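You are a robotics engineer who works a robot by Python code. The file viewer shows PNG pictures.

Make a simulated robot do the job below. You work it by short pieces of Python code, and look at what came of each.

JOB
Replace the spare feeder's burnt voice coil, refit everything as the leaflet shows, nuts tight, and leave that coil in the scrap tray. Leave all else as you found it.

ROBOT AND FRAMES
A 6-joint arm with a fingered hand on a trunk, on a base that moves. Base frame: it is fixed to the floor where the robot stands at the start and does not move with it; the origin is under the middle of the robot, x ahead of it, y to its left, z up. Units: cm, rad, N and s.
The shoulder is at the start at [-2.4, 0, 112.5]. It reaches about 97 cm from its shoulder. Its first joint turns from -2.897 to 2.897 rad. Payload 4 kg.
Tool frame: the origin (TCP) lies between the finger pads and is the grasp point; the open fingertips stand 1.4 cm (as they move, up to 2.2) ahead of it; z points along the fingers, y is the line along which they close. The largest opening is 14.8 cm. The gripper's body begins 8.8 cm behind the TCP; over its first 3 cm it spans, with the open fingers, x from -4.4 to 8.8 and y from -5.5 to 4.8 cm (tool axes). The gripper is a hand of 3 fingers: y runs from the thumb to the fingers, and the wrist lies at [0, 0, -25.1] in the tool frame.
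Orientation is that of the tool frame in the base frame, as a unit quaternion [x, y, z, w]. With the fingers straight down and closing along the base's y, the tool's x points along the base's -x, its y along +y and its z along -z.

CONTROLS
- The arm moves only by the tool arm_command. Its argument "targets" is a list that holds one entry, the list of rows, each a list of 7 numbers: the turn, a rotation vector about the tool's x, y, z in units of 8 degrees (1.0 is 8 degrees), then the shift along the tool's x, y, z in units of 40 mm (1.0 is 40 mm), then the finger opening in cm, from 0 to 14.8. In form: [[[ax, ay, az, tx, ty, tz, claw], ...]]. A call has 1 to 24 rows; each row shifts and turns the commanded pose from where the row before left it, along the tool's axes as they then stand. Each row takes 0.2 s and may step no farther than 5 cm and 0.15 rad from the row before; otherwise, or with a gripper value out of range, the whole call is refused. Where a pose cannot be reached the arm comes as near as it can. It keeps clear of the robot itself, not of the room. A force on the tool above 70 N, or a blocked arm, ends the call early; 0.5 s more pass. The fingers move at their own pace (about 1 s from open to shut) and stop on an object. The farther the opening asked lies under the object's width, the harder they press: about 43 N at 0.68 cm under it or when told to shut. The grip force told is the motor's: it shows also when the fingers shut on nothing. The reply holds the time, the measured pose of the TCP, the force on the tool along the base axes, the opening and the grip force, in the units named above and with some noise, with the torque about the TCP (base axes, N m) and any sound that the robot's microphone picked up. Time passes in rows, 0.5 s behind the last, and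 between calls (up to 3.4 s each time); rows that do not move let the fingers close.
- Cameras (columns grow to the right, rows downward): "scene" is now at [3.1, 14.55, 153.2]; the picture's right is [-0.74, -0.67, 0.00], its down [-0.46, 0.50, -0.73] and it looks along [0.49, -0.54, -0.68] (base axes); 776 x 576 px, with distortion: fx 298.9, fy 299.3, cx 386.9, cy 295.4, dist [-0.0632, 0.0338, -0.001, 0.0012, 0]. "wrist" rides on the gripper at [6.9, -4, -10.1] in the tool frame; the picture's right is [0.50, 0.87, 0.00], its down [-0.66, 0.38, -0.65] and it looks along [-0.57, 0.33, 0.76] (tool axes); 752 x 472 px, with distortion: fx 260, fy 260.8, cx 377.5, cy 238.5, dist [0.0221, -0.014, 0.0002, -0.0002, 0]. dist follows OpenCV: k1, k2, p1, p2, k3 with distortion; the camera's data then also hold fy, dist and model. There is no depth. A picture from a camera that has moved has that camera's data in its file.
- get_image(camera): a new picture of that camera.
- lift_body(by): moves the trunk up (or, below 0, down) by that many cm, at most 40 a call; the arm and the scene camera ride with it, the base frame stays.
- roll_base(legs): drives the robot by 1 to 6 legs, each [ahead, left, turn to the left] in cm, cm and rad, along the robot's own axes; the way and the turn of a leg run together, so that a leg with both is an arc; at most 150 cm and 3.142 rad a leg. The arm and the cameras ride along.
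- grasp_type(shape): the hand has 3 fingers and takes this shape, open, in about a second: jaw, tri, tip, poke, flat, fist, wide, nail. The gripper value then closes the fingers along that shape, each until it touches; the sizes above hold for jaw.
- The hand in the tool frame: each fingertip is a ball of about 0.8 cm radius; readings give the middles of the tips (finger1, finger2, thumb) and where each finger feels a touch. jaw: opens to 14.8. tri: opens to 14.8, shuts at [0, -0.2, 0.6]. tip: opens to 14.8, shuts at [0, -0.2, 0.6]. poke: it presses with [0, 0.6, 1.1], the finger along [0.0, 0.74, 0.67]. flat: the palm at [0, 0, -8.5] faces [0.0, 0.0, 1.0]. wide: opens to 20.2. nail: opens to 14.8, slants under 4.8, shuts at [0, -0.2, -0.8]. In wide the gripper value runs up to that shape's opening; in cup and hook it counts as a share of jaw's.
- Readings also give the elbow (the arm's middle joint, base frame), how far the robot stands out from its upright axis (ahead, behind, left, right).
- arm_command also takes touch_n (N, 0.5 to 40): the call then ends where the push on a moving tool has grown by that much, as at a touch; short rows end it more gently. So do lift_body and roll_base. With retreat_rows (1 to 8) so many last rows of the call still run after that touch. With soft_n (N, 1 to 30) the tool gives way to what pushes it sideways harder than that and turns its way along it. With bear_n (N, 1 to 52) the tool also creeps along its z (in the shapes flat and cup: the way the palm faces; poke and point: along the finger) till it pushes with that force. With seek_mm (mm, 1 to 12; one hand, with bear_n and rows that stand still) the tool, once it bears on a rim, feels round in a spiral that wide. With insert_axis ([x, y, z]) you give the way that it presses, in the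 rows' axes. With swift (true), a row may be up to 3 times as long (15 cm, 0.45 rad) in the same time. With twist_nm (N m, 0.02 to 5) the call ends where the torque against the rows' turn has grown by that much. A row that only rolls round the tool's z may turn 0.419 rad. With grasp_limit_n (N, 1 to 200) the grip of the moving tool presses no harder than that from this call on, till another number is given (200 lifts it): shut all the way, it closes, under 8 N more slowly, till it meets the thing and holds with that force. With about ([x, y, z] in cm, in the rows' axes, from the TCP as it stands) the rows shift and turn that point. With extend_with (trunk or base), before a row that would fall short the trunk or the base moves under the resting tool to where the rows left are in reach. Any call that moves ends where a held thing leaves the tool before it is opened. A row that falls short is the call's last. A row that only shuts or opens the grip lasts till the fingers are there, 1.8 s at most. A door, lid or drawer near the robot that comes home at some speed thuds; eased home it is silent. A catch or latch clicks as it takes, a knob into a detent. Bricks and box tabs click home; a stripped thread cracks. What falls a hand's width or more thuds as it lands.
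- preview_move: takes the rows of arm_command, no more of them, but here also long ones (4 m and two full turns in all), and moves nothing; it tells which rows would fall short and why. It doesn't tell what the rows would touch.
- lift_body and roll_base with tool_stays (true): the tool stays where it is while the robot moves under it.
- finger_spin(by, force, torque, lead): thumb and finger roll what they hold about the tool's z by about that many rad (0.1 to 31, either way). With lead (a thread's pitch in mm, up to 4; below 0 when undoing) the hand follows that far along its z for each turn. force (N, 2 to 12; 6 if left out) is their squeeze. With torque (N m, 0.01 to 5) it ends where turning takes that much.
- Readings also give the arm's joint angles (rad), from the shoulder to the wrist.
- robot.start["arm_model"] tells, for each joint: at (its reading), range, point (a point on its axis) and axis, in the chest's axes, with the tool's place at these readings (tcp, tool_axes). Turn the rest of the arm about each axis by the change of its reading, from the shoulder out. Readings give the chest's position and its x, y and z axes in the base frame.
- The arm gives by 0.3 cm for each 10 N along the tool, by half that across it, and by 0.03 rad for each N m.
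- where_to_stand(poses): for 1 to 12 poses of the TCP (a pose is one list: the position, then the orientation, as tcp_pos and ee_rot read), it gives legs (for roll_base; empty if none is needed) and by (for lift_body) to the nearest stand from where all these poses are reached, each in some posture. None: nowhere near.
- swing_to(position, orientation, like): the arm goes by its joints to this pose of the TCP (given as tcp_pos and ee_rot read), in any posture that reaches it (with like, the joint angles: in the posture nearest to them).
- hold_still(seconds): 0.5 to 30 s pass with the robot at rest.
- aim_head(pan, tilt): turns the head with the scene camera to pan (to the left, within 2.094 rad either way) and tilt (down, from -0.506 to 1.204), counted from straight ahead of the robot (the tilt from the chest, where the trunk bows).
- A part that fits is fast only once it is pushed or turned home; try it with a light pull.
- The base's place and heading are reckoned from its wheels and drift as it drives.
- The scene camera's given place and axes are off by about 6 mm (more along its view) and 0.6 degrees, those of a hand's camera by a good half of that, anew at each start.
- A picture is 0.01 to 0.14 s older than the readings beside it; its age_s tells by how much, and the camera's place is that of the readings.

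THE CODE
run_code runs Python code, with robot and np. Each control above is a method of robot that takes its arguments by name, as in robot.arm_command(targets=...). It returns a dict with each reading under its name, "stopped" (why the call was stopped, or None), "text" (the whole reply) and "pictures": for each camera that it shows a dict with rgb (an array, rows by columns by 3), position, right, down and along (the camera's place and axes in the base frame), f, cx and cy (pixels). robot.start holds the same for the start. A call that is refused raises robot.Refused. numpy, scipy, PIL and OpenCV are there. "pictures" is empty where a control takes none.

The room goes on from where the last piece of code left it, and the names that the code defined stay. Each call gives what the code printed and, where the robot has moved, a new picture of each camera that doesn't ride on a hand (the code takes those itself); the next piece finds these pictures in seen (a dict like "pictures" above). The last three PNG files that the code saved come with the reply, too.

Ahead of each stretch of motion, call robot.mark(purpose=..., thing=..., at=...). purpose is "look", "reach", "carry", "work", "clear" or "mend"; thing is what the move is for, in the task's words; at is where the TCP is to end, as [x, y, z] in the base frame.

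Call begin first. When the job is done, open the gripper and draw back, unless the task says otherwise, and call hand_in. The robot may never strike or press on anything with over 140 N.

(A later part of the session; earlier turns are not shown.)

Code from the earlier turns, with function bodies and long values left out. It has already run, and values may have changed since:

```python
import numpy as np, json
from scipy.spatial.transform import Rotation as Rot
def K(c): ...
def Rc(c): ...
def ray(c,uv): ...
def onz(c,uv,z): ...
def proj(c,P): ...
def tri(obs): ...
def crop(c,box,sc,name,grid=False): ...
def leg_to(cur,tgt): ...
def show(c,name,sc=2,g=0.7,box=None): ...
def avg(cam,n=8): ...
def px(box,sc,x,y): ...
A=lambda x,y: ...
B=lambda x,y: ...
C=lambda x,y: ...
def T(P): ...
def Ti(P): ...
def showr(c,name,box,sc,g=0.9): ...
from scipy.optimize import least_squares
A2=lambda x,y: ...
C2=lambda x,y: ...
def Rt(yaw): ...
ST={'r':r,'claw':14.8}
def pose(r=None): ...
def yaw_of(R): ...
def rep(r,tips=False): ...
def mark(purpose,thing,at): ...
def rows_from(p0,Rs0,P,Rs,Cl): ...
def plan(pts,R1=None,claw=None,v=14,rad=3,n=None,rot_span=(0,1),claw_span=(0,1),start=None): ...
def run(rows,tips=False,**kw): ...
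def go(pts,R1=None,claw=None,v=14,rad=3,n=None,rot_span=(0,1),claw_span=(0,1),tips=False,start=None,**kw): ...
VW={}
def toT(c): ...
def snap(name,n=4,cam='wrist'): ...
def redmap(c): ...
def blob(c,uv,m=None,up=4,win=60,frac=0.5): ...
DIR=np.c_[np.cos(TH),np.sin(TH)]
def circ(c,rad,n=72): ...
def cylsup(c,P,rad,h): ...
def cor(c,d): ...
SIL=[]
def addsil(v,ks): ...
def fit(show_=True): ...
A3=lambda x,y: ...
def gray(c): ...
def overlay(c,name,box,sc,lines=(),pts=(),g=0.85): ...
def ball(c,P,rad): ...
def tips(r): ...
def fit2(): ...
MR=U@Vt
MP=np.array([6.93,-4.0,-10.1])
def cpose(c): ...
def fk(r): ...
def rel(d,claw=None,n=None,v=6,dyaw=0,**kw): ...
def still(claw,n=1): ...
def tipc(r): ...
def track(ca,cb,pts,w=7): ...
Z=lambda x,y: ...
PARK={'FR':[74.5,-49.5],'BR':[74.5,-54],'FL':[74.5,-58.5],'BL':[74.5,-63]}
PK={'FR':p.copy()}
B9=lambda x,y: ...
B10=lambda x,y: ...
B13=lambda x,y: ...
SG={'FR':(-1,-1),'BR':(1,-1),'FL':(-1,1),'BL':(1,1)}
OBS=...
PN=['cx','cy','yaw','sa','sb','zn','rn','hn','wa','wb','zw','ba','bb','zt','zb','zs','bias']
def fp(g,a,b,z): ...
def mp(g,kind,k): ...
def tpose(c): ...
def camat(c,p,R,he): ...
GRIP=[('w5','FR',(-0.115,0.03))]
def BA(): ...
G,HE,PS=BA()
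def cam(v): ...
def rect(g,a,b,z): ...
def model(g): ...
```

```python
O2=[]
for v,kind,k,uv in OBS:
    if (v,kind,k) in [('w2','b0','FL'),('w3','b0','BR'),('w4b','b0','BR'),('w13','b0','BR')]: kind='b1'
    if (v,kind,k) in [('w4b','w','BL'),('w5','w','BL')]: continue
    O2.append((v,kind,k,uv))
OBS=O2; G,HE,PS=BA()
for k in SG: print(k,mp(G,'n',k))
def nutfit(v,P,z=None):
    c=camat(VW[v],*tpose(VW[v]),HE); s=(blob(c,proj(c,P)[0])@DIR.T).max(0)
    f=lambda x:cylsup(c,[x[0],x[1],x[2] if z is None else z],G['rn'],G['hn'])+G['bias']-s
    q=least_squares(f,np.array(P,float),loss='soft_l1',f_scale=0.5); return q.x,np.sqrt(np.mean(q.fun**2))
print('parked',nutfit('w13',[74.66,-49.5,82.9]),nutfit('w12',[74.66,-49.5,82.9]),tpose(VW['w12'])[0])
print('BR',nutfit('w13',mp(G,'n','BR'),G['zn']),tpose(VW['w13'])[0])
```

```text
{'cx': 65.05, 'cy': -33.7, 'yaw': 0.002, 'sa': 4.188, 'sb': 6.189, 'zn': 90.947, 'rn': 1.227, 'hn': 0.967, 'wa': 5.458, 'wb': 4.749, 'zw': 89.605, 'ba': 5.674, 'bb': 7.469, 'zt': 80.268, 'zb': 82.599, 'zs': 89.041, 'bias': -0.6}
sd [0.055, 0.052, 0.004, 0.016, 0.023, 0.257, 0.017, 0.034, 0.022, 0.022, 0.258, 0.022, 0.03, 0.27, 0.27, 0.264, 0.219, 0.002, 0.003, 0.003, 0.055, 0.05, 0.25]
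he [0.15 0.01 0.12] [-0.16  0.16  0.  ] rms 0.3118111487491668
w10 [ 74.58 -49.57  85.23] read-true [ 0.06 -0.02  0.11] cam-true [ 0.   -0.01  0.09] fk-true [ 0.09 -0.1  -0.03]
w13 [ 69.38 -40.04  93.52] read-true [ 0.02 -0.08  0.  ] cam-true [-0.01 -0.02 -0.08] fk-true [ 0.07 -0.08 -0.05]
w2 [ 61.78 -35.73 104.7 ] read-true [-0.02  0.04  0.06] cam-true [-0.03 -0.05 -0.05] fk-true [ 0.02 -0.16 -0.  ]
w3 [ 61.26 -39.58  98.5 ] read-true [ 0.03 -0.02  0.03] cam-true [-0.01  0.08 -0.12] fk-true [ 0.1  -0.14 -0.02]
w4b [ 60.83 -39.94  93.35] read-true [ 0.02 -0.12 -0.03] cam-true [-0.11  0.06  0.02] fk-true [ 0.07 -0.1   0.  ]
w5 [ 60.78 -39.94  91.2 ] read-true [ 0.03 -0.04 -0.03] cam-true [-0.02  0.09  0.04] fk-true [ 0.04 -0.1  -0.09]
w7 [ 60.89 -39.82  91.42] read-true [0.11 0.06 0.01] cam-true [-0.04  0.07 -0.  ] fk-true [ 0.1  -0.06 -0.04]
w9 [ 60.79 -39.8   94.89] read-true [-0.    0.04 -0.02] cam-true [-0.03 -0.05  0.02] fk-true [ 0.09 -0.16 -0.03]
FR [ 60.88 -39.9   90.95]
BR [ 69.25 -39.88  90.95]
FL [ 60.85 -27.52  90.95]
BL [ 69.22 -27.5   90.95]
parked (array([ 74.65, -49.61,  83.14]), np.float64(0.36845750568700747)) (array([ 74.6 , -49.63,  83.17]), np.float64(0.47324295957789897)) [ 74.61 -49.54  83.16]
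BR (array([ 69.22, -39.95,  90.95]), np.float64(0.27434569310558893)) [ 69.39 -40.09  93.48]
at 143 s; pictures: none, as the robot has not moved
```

```python
def undo():
    tot=0
    for i in range(4):
        r=rep(robot.finger_spin(by=-31,force=8,lead=-0.8),True); tot+=r['fingers rolled']
        if r['stopped']: break
    ST['claw']=0.0; print('total',tot); return r
rel([-0.14,0.13,-2.42],n=4,touch_n=4,grasp_limit_n=200)
snap('w14'); print(nutfit('w14',mp(G,'n','BR'),G['zn']),tpose(VW['w14'])[0])
mark('work','back right nut',[69.25,-39.9,91.8])
if not ST['r']['stopped']: r=undo()
show(snap('w15'),'w.png',sc=2,g=0.7)
```

```text
t=144.3 p [ 69.24 -39.92  91.19] yaw 0.003 tilt [0.003, 0.005] F [-0.79  0.52 -0.8 ] M [ 0.02 -0.   -0.03] gap 4.57 gf 0.0 | stop: None
     joints allow a turn about the tool's z of: [4.712, -1.222]
(array([ 69.21, -39.92,  90.95]), np.float64(0.3883250058974819)) [ 69.25 -39.95  91.17]
t=216.3 p [ 69.5  -39.78  91.17] yaw 0.872 tilt [-0.013, -0.002] F [-0.27  0.1   0.7 ] M [-0.01  0.02  0.  ] gap 2.88 gf 0.1 | stop: None
     mean force: [0.19, -0.11, 0.11]
     fingertips: [[1.92, 1.12, 0.64], [-1.94, 1.09, 0.6], [0.03, -2.22, 0.58]]
     fingers rolled: -16.581
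     strokes: 6
t=258.4 p [ 69.49 -39.72  91.84] yaw 0.870 tilt [-0.008, -0.003] F [-0.01 -0.22 -0.3 ] M [ 0.01  0.   -0.05] gap 1.97 gf 8.3 | stop: it has come off its thread and is still held
     fingertips: [[1.59, 0.91, 0.57], [-1.64, 0.96, 0.65], [-0.12, -1.73, 0.55]]
     touch: [[1.1, 0.62, 0.59], [-0.97, 0.69, 0.53], [-0.03, -1.1, 0.62]]
     fingers rolled: -9.425
     strokes: 4
     stopped: it has come off its thread and is still held
total -26.006
at 258 s; pictures: scene, w.png
```

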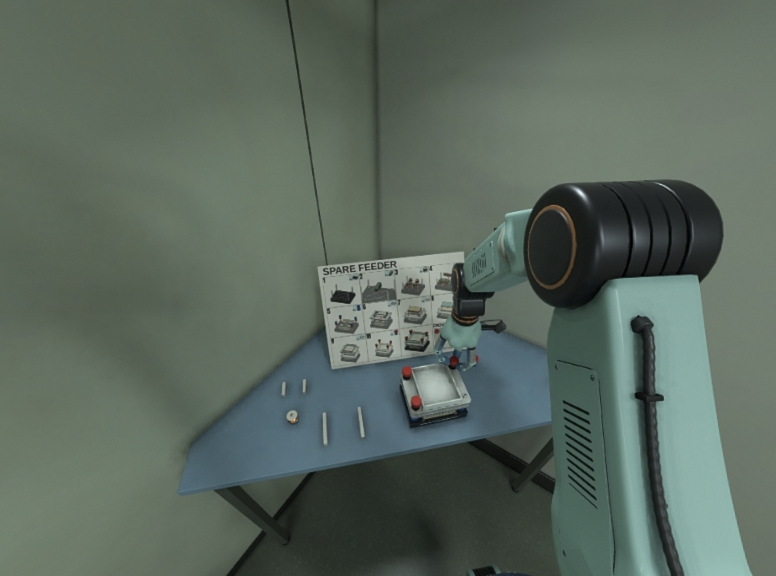

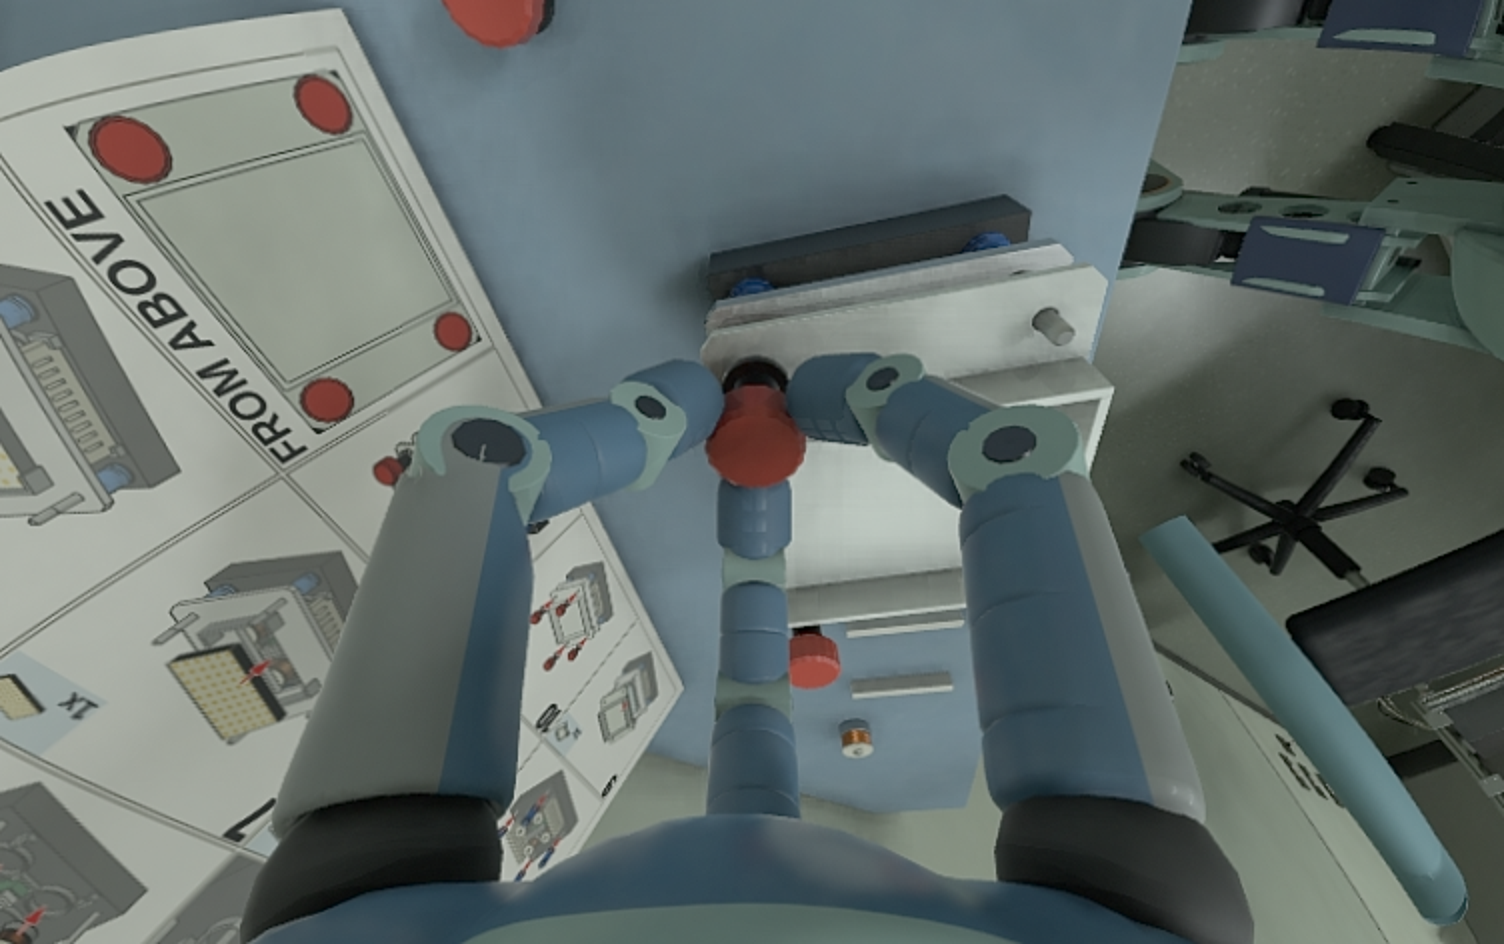

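```python
NAME={'FR':'front right nut','BR':'back right nut','FL':'front left nut','BL':'back left nut'}
def park(k,via=()):
    p,R=pose(); x,y=PARK[k]; ST['claw']=0.0
    mark('carry',NAME[k],[x,y,83.2])
    rows=plan([[p[0],p[1],94.2]],None,0,v=6)
    st=(np.array([p[0],p[1],94.2]),R)
    rows+=plan([[p[0],p[1],96.5],*via,[x,y,93 ],[x,y,84.0]],0,0,v=15,rad=4,rot_span=(0.05,0.8),start=st)
    run(rows[:len(rows)],grasp_limit_n=8) if len(rows)<=24 else (run(rows[:3],grasp_limit_n=8),run(rows[3:]))
    if ST['r']['stopped']: return
    snap('pre_'+k)
    r=rel([0,0,-1.3],n=7,touch_n=2)
    PK[k]=pose()[0].copy()
    return r
park('BR')
show(snap('w16'),'w.png',sc=1.5,g=0.7)
showr(VW['w15'],'a.png',(0,100,200,472),4)
```

```text
t=262.1 p [ 74.47 -54.16  83.85] yaw -0.001 tilt [-0.002, -0.0] F [ 0.38 -0.59  0.1 ] M [ 0.03  0.05 -0.03] gap 1.91 gf 8.3 | stop: None
     touch: [[0.99, 0.72, 0.63], [-1.07, 0.75, 0.6], [0.02, -1.09, 0.62]]
     joints allow a turn about the tool's z of: [4.887, -0.873]
t=263.8 p [ 74.54 -54.13  83.19] yaw -0.001 tilt [-0.002, -0.0] F [ 0.43 -0.46 -0.1 ] M [0.   0.01 0.01] gap 1.97 gf 8.2 | stop: stopped in row 6: the force on the tool changed by as much as was asked; the commanded pose now lies on the row's line, as far along as the tool got
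     touch: [[1.12, 0.72, 0.59], [-1.13, 0.74, 0.61], [-0.07, -1.08, 0.63]]
     joints allow a turn about the tool's z of: [4.887, -0.873]
     stopped in row 6: the force on the tool changed by as much as was asked; the commanded pose now lies on the row's line, as far along as the tool got
at 264 s; pictures: scene, w.png, a.png
```

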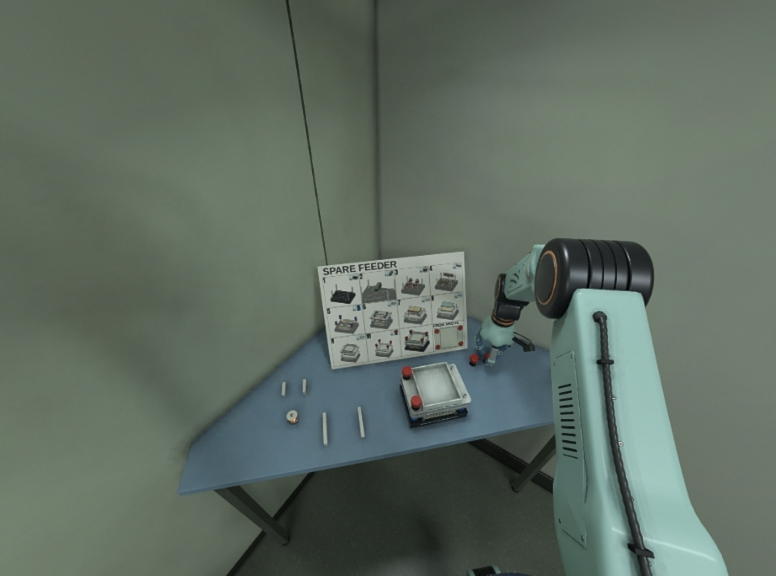

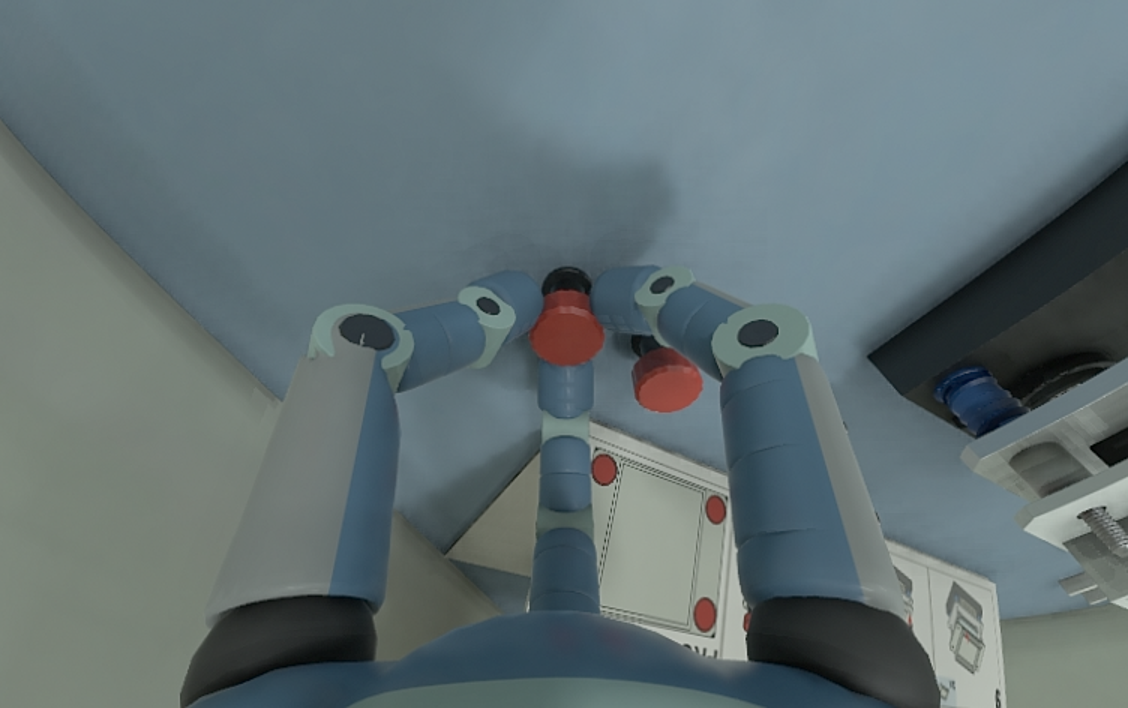

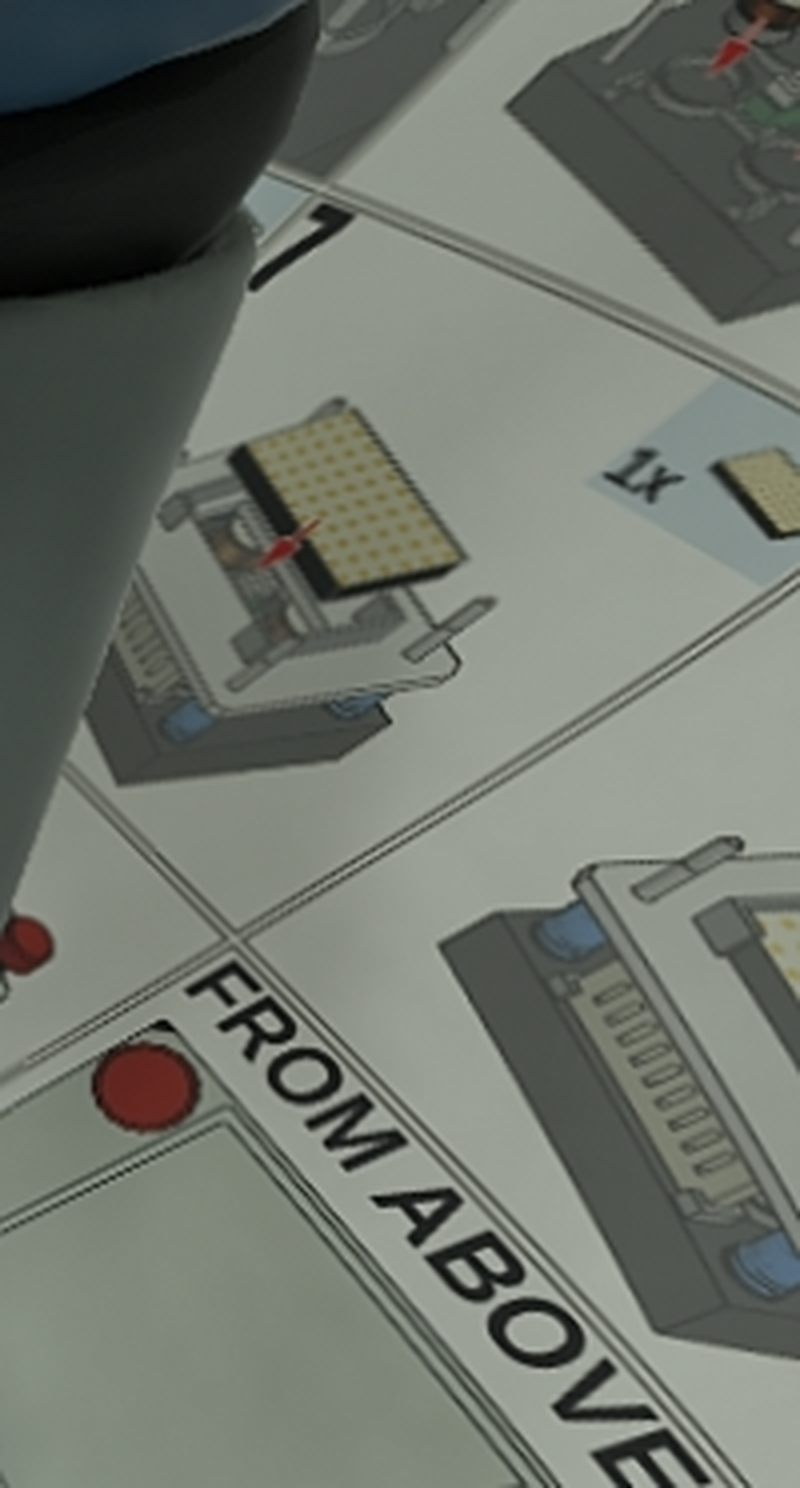

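```python
def release_to(k,k2):
    p,R=pose(); mark('clear',NAME[k],[p[0],p[1],86])
    run(still(4.4,1)); snap('rel_'+k)
    P=mp(G,'n',k2); mark('reach',NAME[k2],[P[0],P[1],91.1])
    go([[p[0],p[1],95.5],[P[0],P[1],96],[P[0],P[1],93.3]],0,4.4,v=16,rad=5)
    snap('over_'+k2); q,e=nutfit('over_'+k2,P,G['zn']); t=tpose(VW['over_'+k2])[0]; print('nut',q,e,'tool',t,'model',P)
    return q,t
q,t=release_to('BR','FL')
show(VW['over_FL'],'w.png',sc=2,g=0.7)
```

```text
t=265.0 p [ 74.55 -54.14  83.16] yaw -0.001 tilt [-0.002, -0.0] F [ 0.05 -1.08  0.9 ] M [0.01 0.03 0.  ] gap 4.31 gf 0.0 | stop: None
     mean force: [-0.15, -0.07, 0.32]
     joints allow a turn about the tool's z of: [4.887, -0.873]
t=268.5 p [ 60.72 -27.5   93.21] yaw 0.001 tilt [-0.002, -0.0] F [-0.49  0.11  0.2 ] M [0.03 0.   0.  ] gap 4.31 gf 0.0 | stop: None
     joints allow a turn about the tool's z of: [4.363, -1.571]
nut [ 60.72 -27.46  90.95] 0.3300374368223634 tool [ 60.61 -27.44  93.27] model [ 60.85 -27.52  90.95]
at 268 s; pictures: scene, w.png
```

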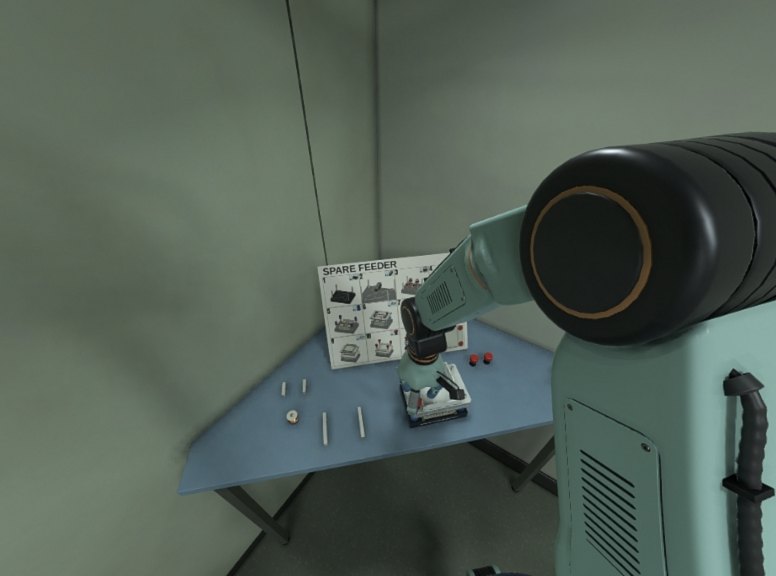

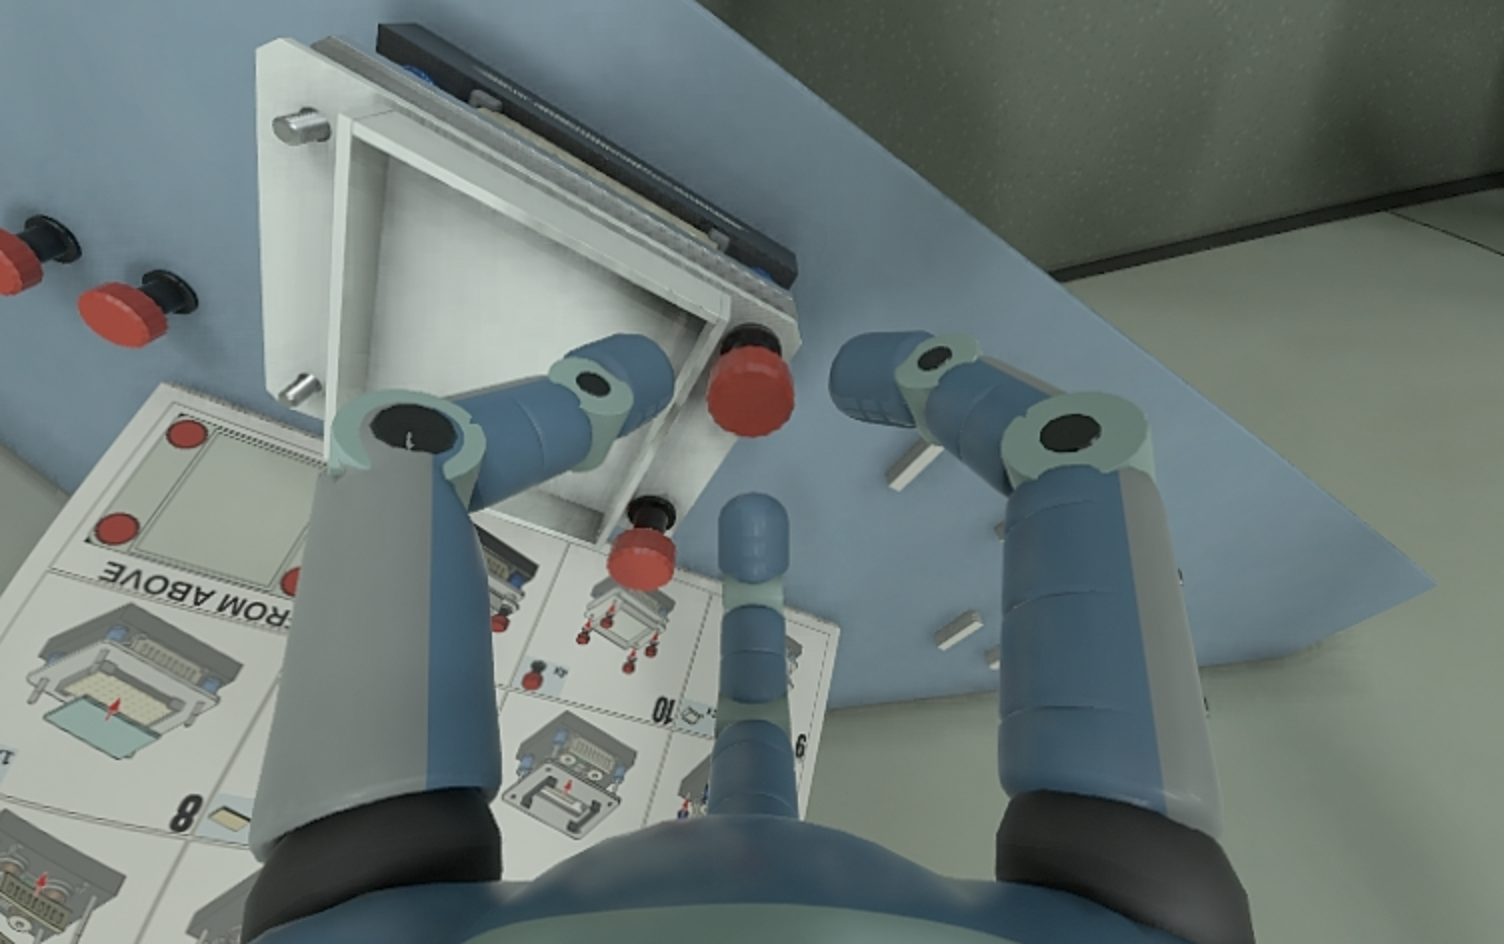

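```python
def take(k,q,t):
    rel([q[0]-t[0],q[1]-t[1],91.08-t[2]],n=4,touch_n=4,grasp_limit_n=200)
    if ST['r']['stopped']: return
    snap('at_'+k); print(nutfit('at_'+k,q,G['zn']),tpose(VW['at_'+k])[0])
    mark('work',NAME[k],[q[0],q[1],91.8]); r=undo(); snap('off_'+k); return r
take('FL',q,t)
show(VW['off_FL'],'w.png',sc=2,g=0.7)
showr(VW['over_FL'],'a.png',(0,290,330,472),4.5)
```

```text
t=269.9 p [ 60.79 -27.71  91.19] yaw -0.003 tilt [-0.002, -0.0] F [0.5  0.34 0.2 ] M [0.02 0.03 0.01] gap 4.31 gf 0.1 | stop: None
     joints allow a turn about the tool's z of: [4.363, -1.571]
(array([ 60.89, -27.5 ,  90.95]), np.float64(0.5732557062355889)) [ 60.76 -27.64  91.23]
t=341.2 p [ 60.91 -27.51  91.28] yaw 1.231 tilt [-0.005, -0.006] F [-0.08  0.18 -0.2 ] M [-0.03 -0.03  0.  ] gap 2.95 gf 0.0 | stop: None
     mean force: [-0.13, -0.05, -0.08]
     fingertips: [[1.84, 1.04, 0.58], [-1.88, 1.05, 0.62], [0.05, -2.18, 0.62]]
     fingers rolled: -16.93
     strokes: 6
t=383.3 p [ 60.91 -27.45  91.87] yaw 1.236 tilt [-0.001, -0.004] F [-0.55  0.96  0.2 ] M [0.01 0.   0.01] gap 2.23 gf 8.5 | stop: it has come off its thread and is still held
     fingertips: [[1.65, 0.94, 0.5], [-1.42, 0.96, 0.52], [-0.01, -1.78, 0.49]]
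     touch: [[1.11, 0.49, 0.52], [-1.05, 0.58, 0.5], [0.09, -1.36, 0.52]]
     fingers rolled: -9.425
     strokes: 4
     stopped: it has come off its thread and is still held
total -26.355
at 383 s; pictures: scene, w.png, a.png
```

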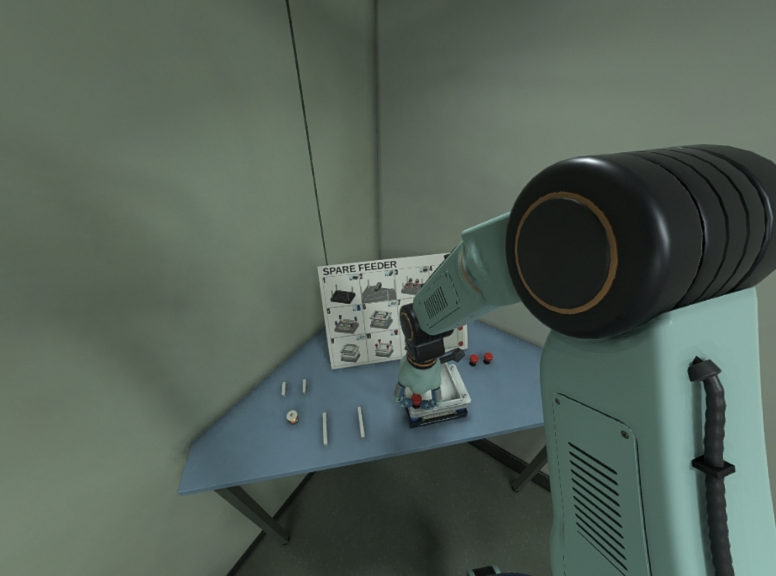

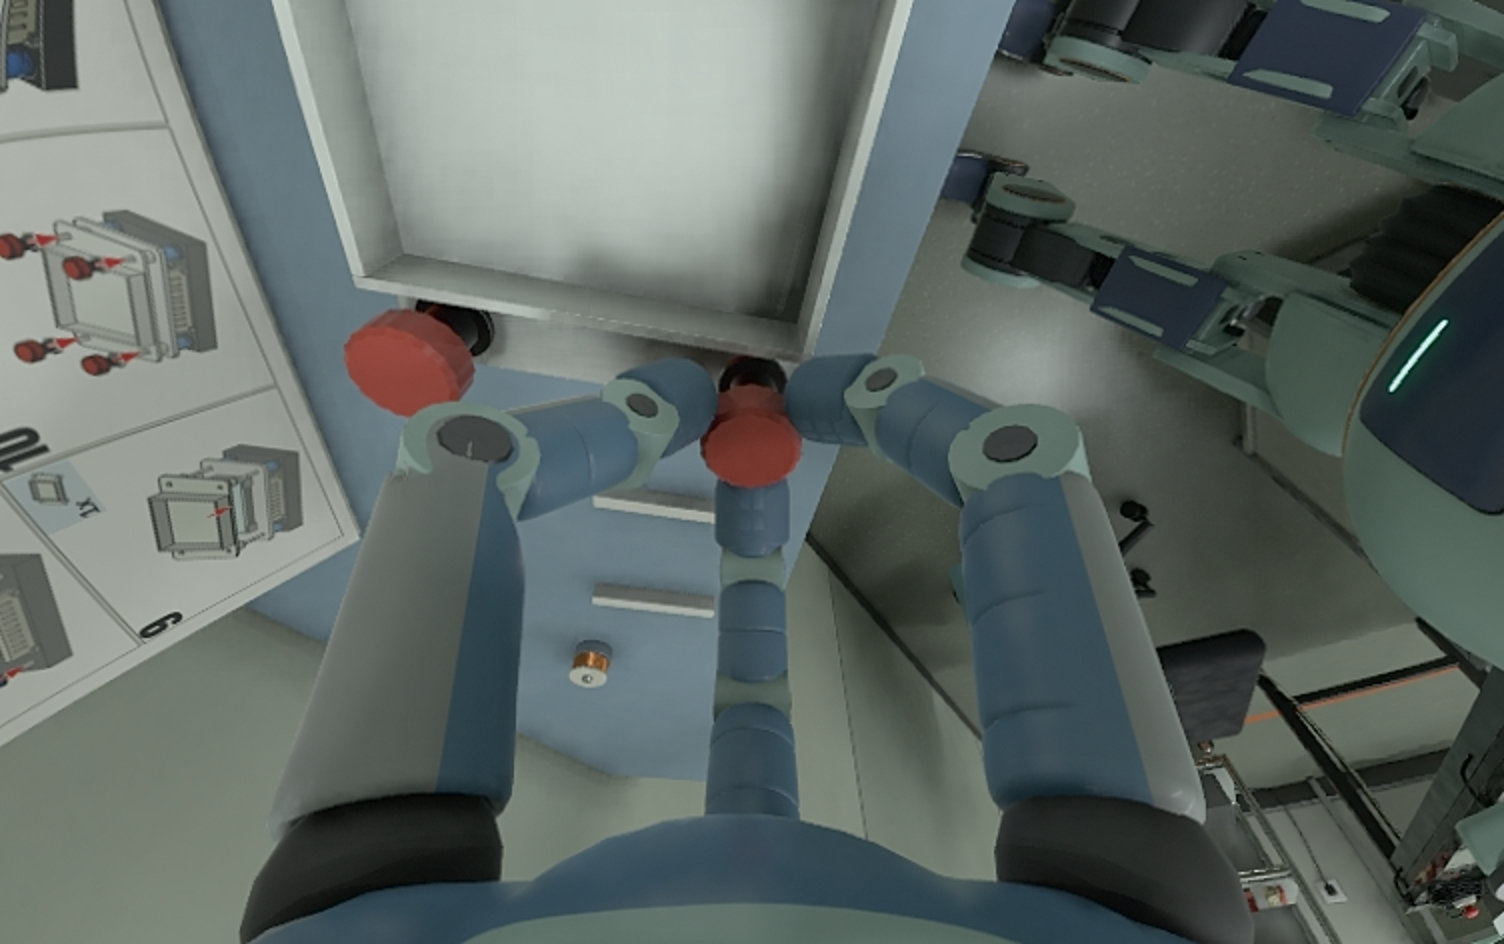

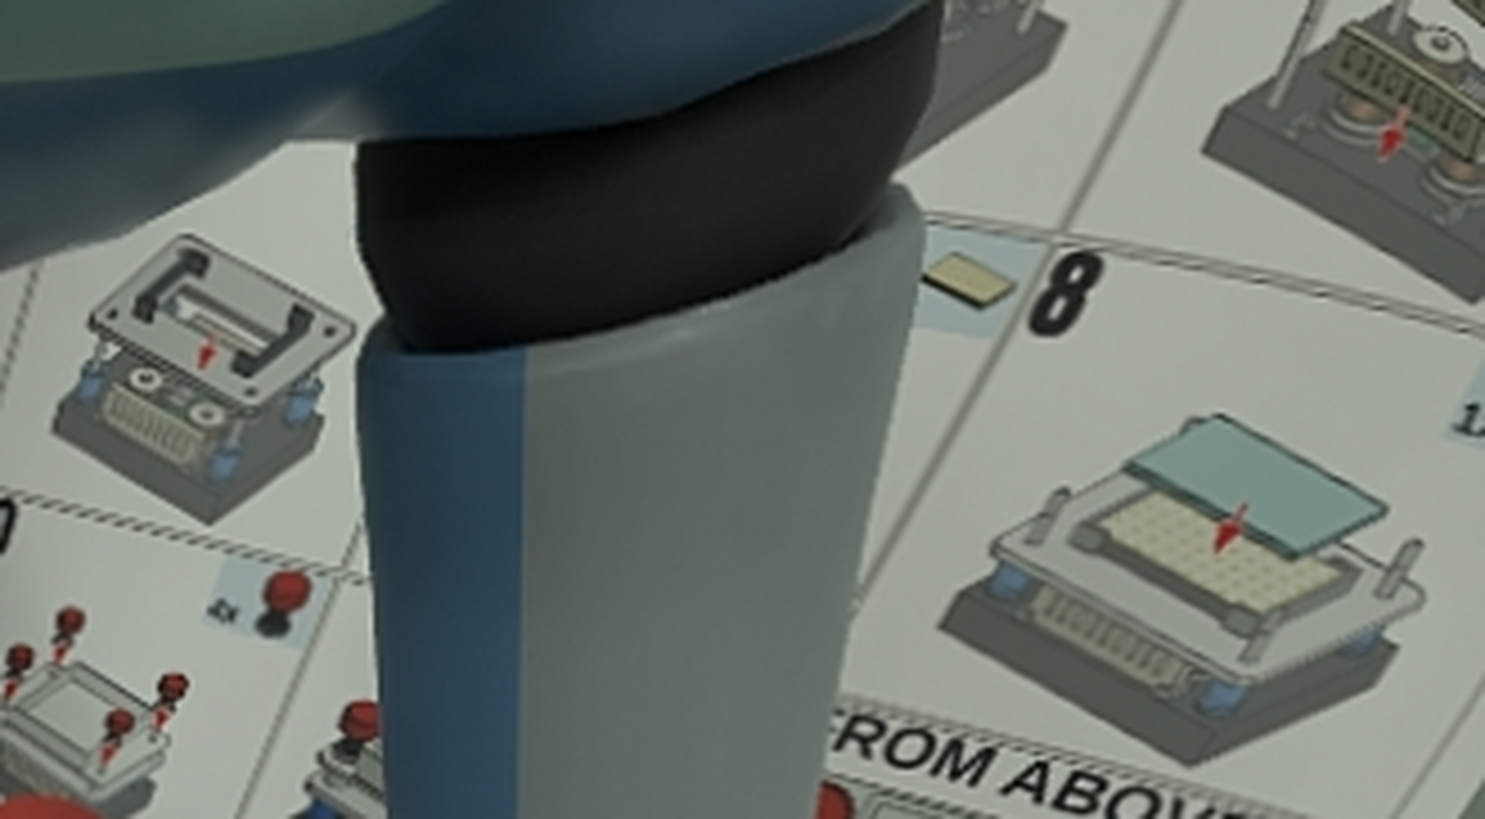

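```python
r=park('FL')
if r and r['stopped'] and abs(pose()[0][2]-83.17)<0.3:
    q,t=release_to('FL','BL')
    show(VW['over_BL'],'w.png',sc=2,g=0.7)
    show(VW['rel_FL'],'a.png',sc=1.5,g=0.7)
```

```text
t=388.1 p [ 74.29 -58.62  83.81] yaw -0.003 tilt [-0.001, -0.004] F [ 0.64  0.29 -0.7 ] M [0.01 0.   0.02] gap 2.21 gf 7.9 | stop: None
     touch: [[1.11, 0.49, 0.62], [-1.11, 0.6, 0.6], [0.17, -1.3, 0.53]]
     joints allow a turn about the tool's z of: [5.061, -0.873]
t=389.8 p [ 74.44 -58.56  83.04] yaw -0.003 tilt [-0.001, -0.004] F [ 0.26 -0.32  0.5 ] M [0.01 0.04 0.  ] gap 2.3 gf 7.9 | stop: stopped in row 6: the force on the tool changed by as much as was asked; the commanded pose now lies on the row's line, as far along as the tool got
     touch: [[1.0, 0.52, 0.52], [-1.13, 0.55, 0.51], [0.03, -1.3, 0.44]]
     joints allow a turn about the tool's z of: [5.061, -0.873]
     stopped in row 6: the force on the tool changed by as much as was asked; the commanded pose now lies on the row's line, as far along as the tool got
t=390.8 p [ 74.44 -58.56  83.04] yaw -0.003 tilt [-0.001, -0.004] F [ 0.67 -0.02 -0.3 ] M [0.   0.02 0.02] gap 4.46 gf 0.2 | stop: None
     mean force: [0.07, -0.26, 0.6]
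     joints allow a turn about the tool's z of: [5.061, -0.873]
t=394.2 p [ 69.23 -27.45  93.63] yaw 0.005 tilt [-0.001, 0.004] F [ 0.67 -0.02 -1.1 ] M [ 0.02 -0.04  0.  ] gap 4.51 gf 0.1 | stop: None
     joints allow a turn about the tool's z of: [4.363, -1.571]
nut [ 69.25 -27.52  90.95] 0.3218772554130878 tool [ 69.12 -27.52  93.58] model [ 69.22 -27.5   90.95]
at 394 s; pictures: scene, w.png, a.png
```

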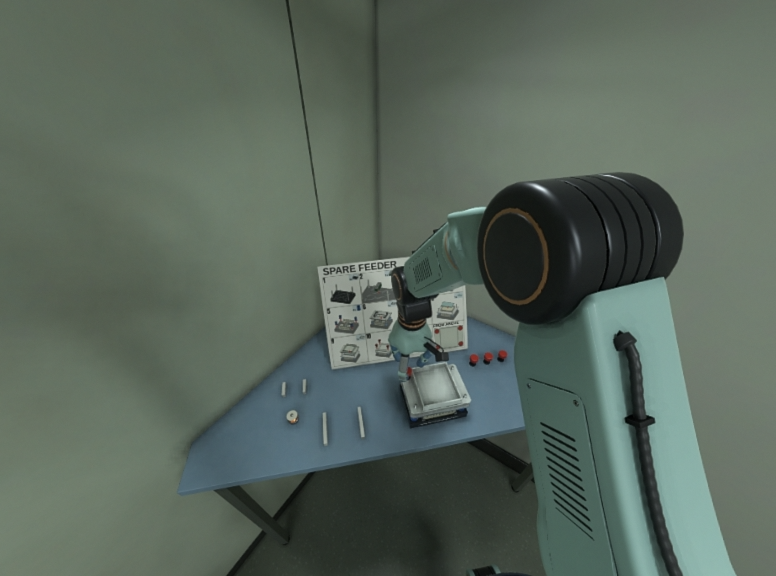

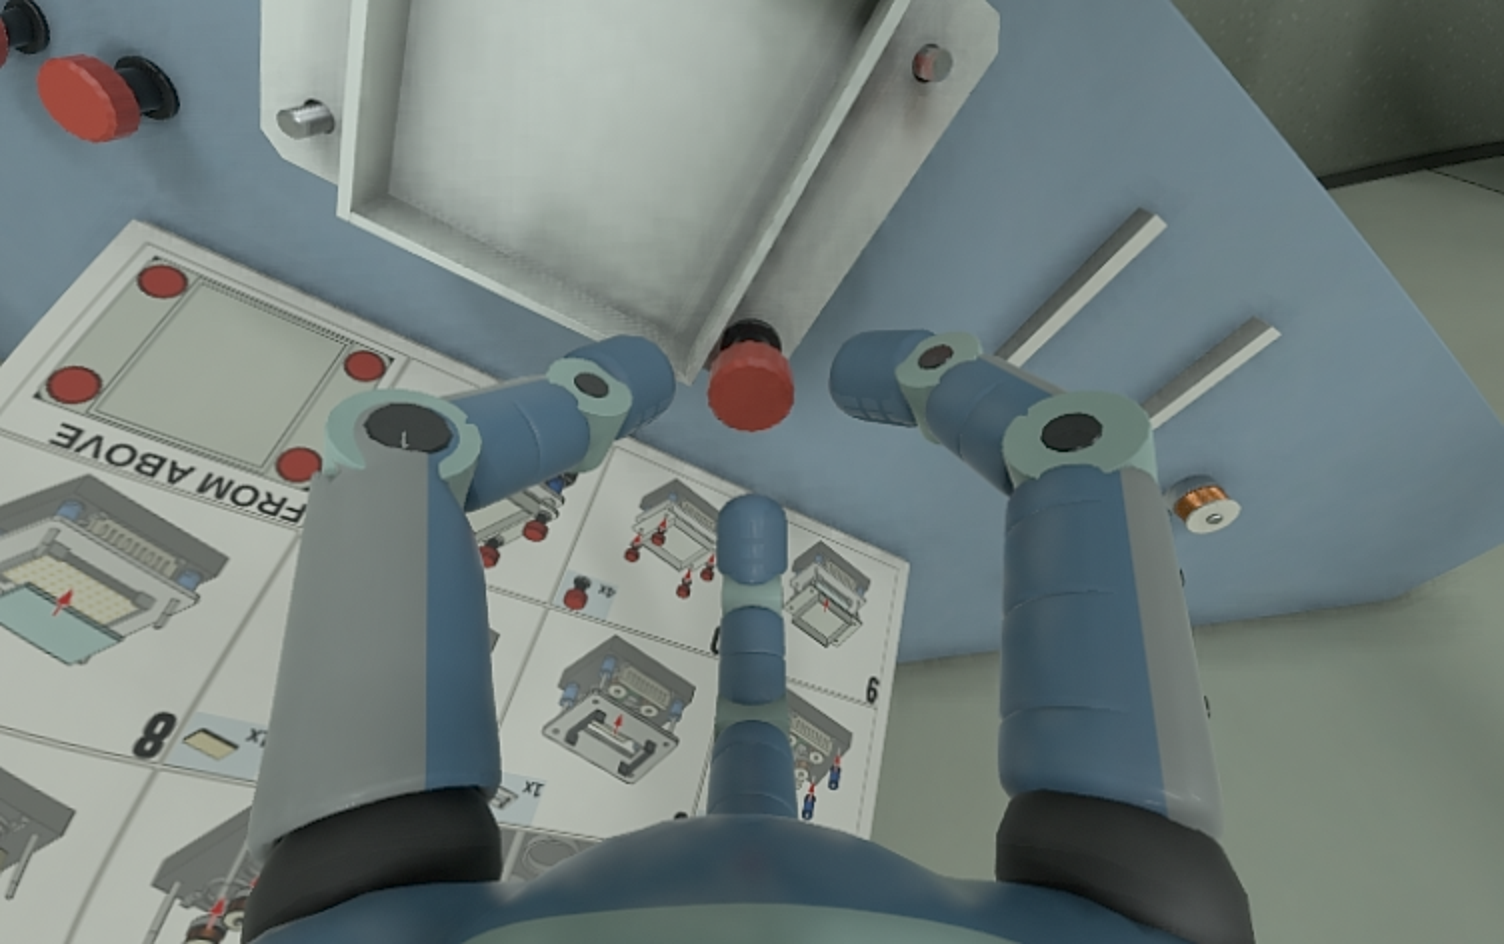

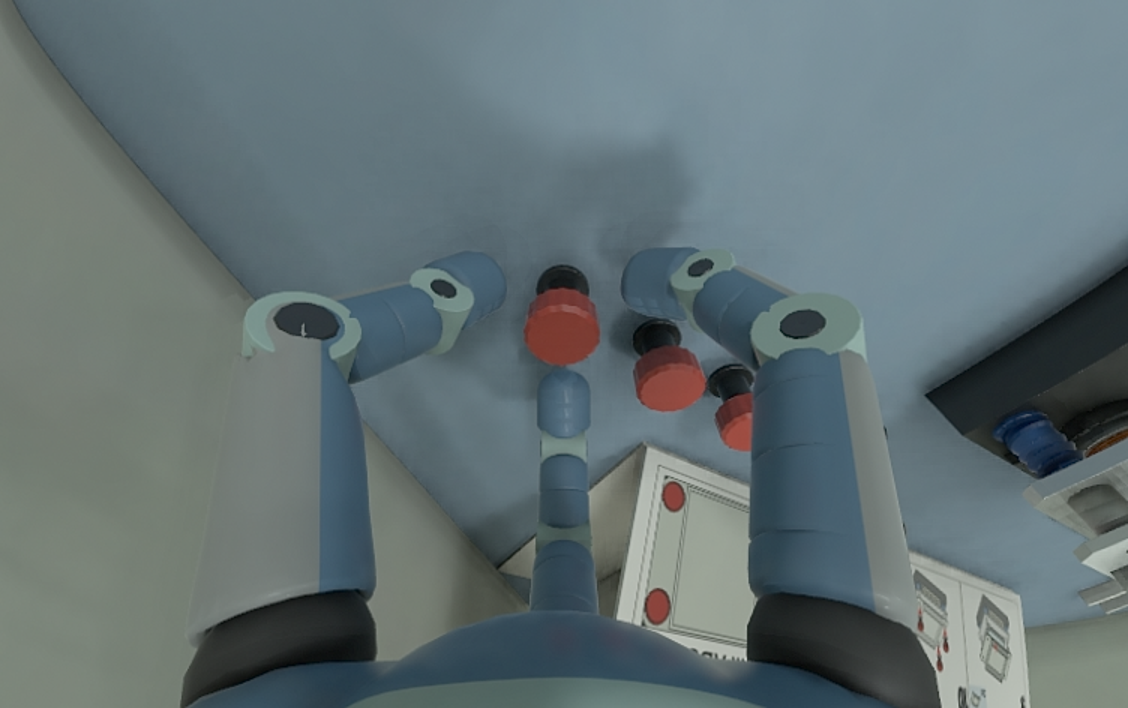

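```python
c=cam('rel_FL')
for uv in [(240,290),(370,430),(500,565),(100,150)]: print('wall',onz(c,(uv[0]/1.5,uv[1]/1.5),79.6))
take('BL',q,t)
show(VW['off_BL'],'w.png',sc=1.5,g=0.7)
```

```text
wall [ 81.05 -69.52  79.6 ]
wall [ 87.41 -63.23  79.6 ]
wall [ 99.97 -50.17  79.6 ]
wall [ 77.53 -73.61  79.6 ]
t=395.7 p [ 69.32 -27.49  90.87] yaw 0.005 tilt [-0.001, 0.004] F [ 0.14  0.17 -0.5 ] M [-0.   -0.02 -0.03] gap 4.51 gf 0.0 | stop: None
     joints allow a turn about the tool's z of: [4.363, -1.571]
(array([ 69.25, -27.44,  90.95]), np.float64(0.46395210189775343)) [ 69.28 -27.48  90.84]
t=469.6 p [ 69.28 -27.37  91.27] yaw 1.236 tilt [-0.008, -0.003] F [-1.29  0.18  0.5 ] M [ 0.01  0.   -0.04] gap 2.91 gf 0.0 | stop: None
     mean force: [-0.02, 0.0, 0.03]
     fingertips: [[2.02, 1.18, 0.55], [-2.0, 1.26, 0.63], [0.01, -2.15, 0.56]]
     fingers rolled: -16.93
     strokes: 7
t=512.3 p [ 69.34 -27.37  91.75] yaw 1.240 tilt [-0.004, -0.007] F [-0.23 -0.22  0.2 ] M [-0.01 -0.03 -0.02] gap 2.06 gf 8.1 | stop: it has come off its thread and is still held
     fingertips: [[1.51, 0.91, 0.53], [-1.53, 0.8, 0.63], [0.03, -1.82, 0.67]]
     touch: [[1.07, 0.57, 0.59], [-1.08, 0.56, 0.58], [0.1, -1.33, 0.56]]
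     fingers rolled: -9.425
     strokes: 4
     stopped: it has come off its thread and is still held
total -26.355
at 512 s; pictures: scene, w.png
```

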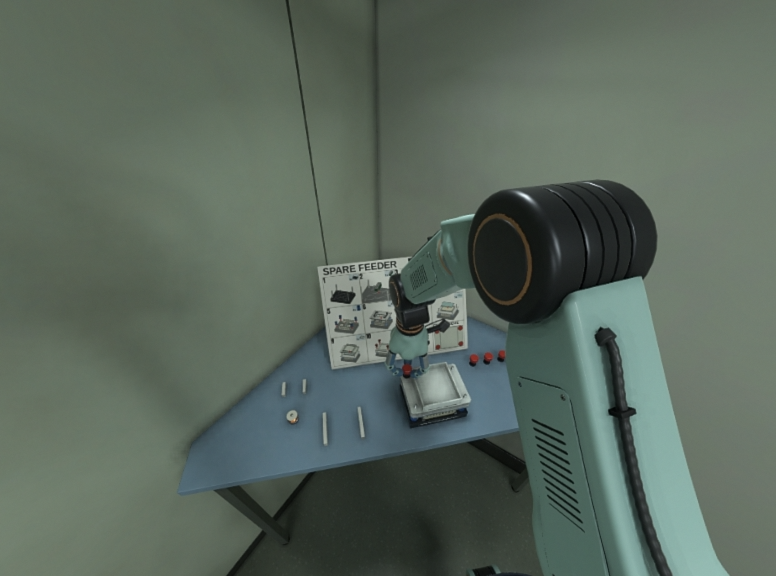

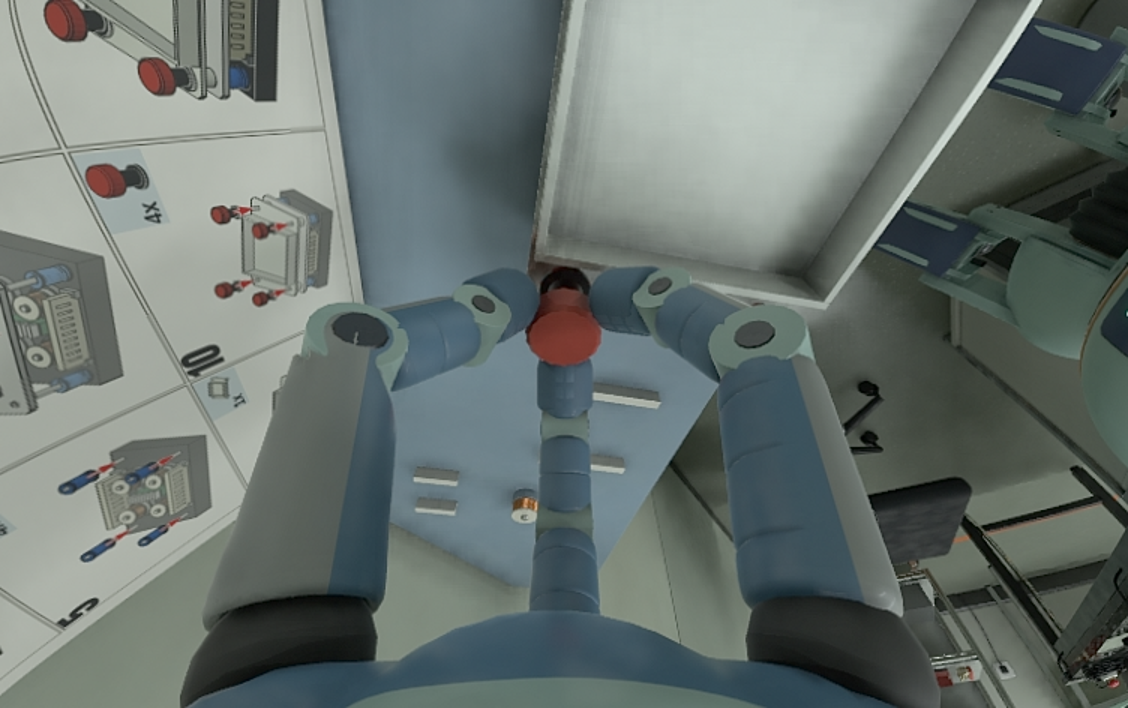

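```python
PARK['BL']=[73.2,-63.2]
r=park('BL')
show(snap('w20'),'w.png',sc=2,g=0.7)
```

```text
t=517.1 p [ 73.32 -63.29  84.14] yaw 0.003 tilt [-0.002, -0.0] F [ 0.52 -0.64 -0.9 ] M [ 0.03  0.03 -0.03] gap 2.21 gf 8.3 | stop: None
     touch: [[1.05, 0.59, 0.62], [-1.13, 0.54, 0.49], [0.06, -1.3, 0.47]]
     joints allow a turn about the tool's z of: [5.061, -0.873]
t=519.1 p [ 73.31 -63.24  83.1 ] yaw 0.003 tilt [-0.002, -0.0] F [-1.03 -0.14 -0.3 ] M [ 0.    0.   -0.01] gap 2.21 gf 8.6 | stop: stopped in row 7: the force on the tool changed by as much as was asked; the commanded pose now lies on the row's line, as far along as the tool got
     touch: [[1.09, 0.59, 0.6], [-1.14, 0.56, 0.48], [0.05, -1.23, 0.49]]
     joints allow a turn about the tool's z of: [5.061, -0.873]
     stopped in row 7: the force on the tool changed by as much as was asked; the commanded pose now lies on the row's line, as far along as the tool got
at 519 s; pictures: scene, w.png
```

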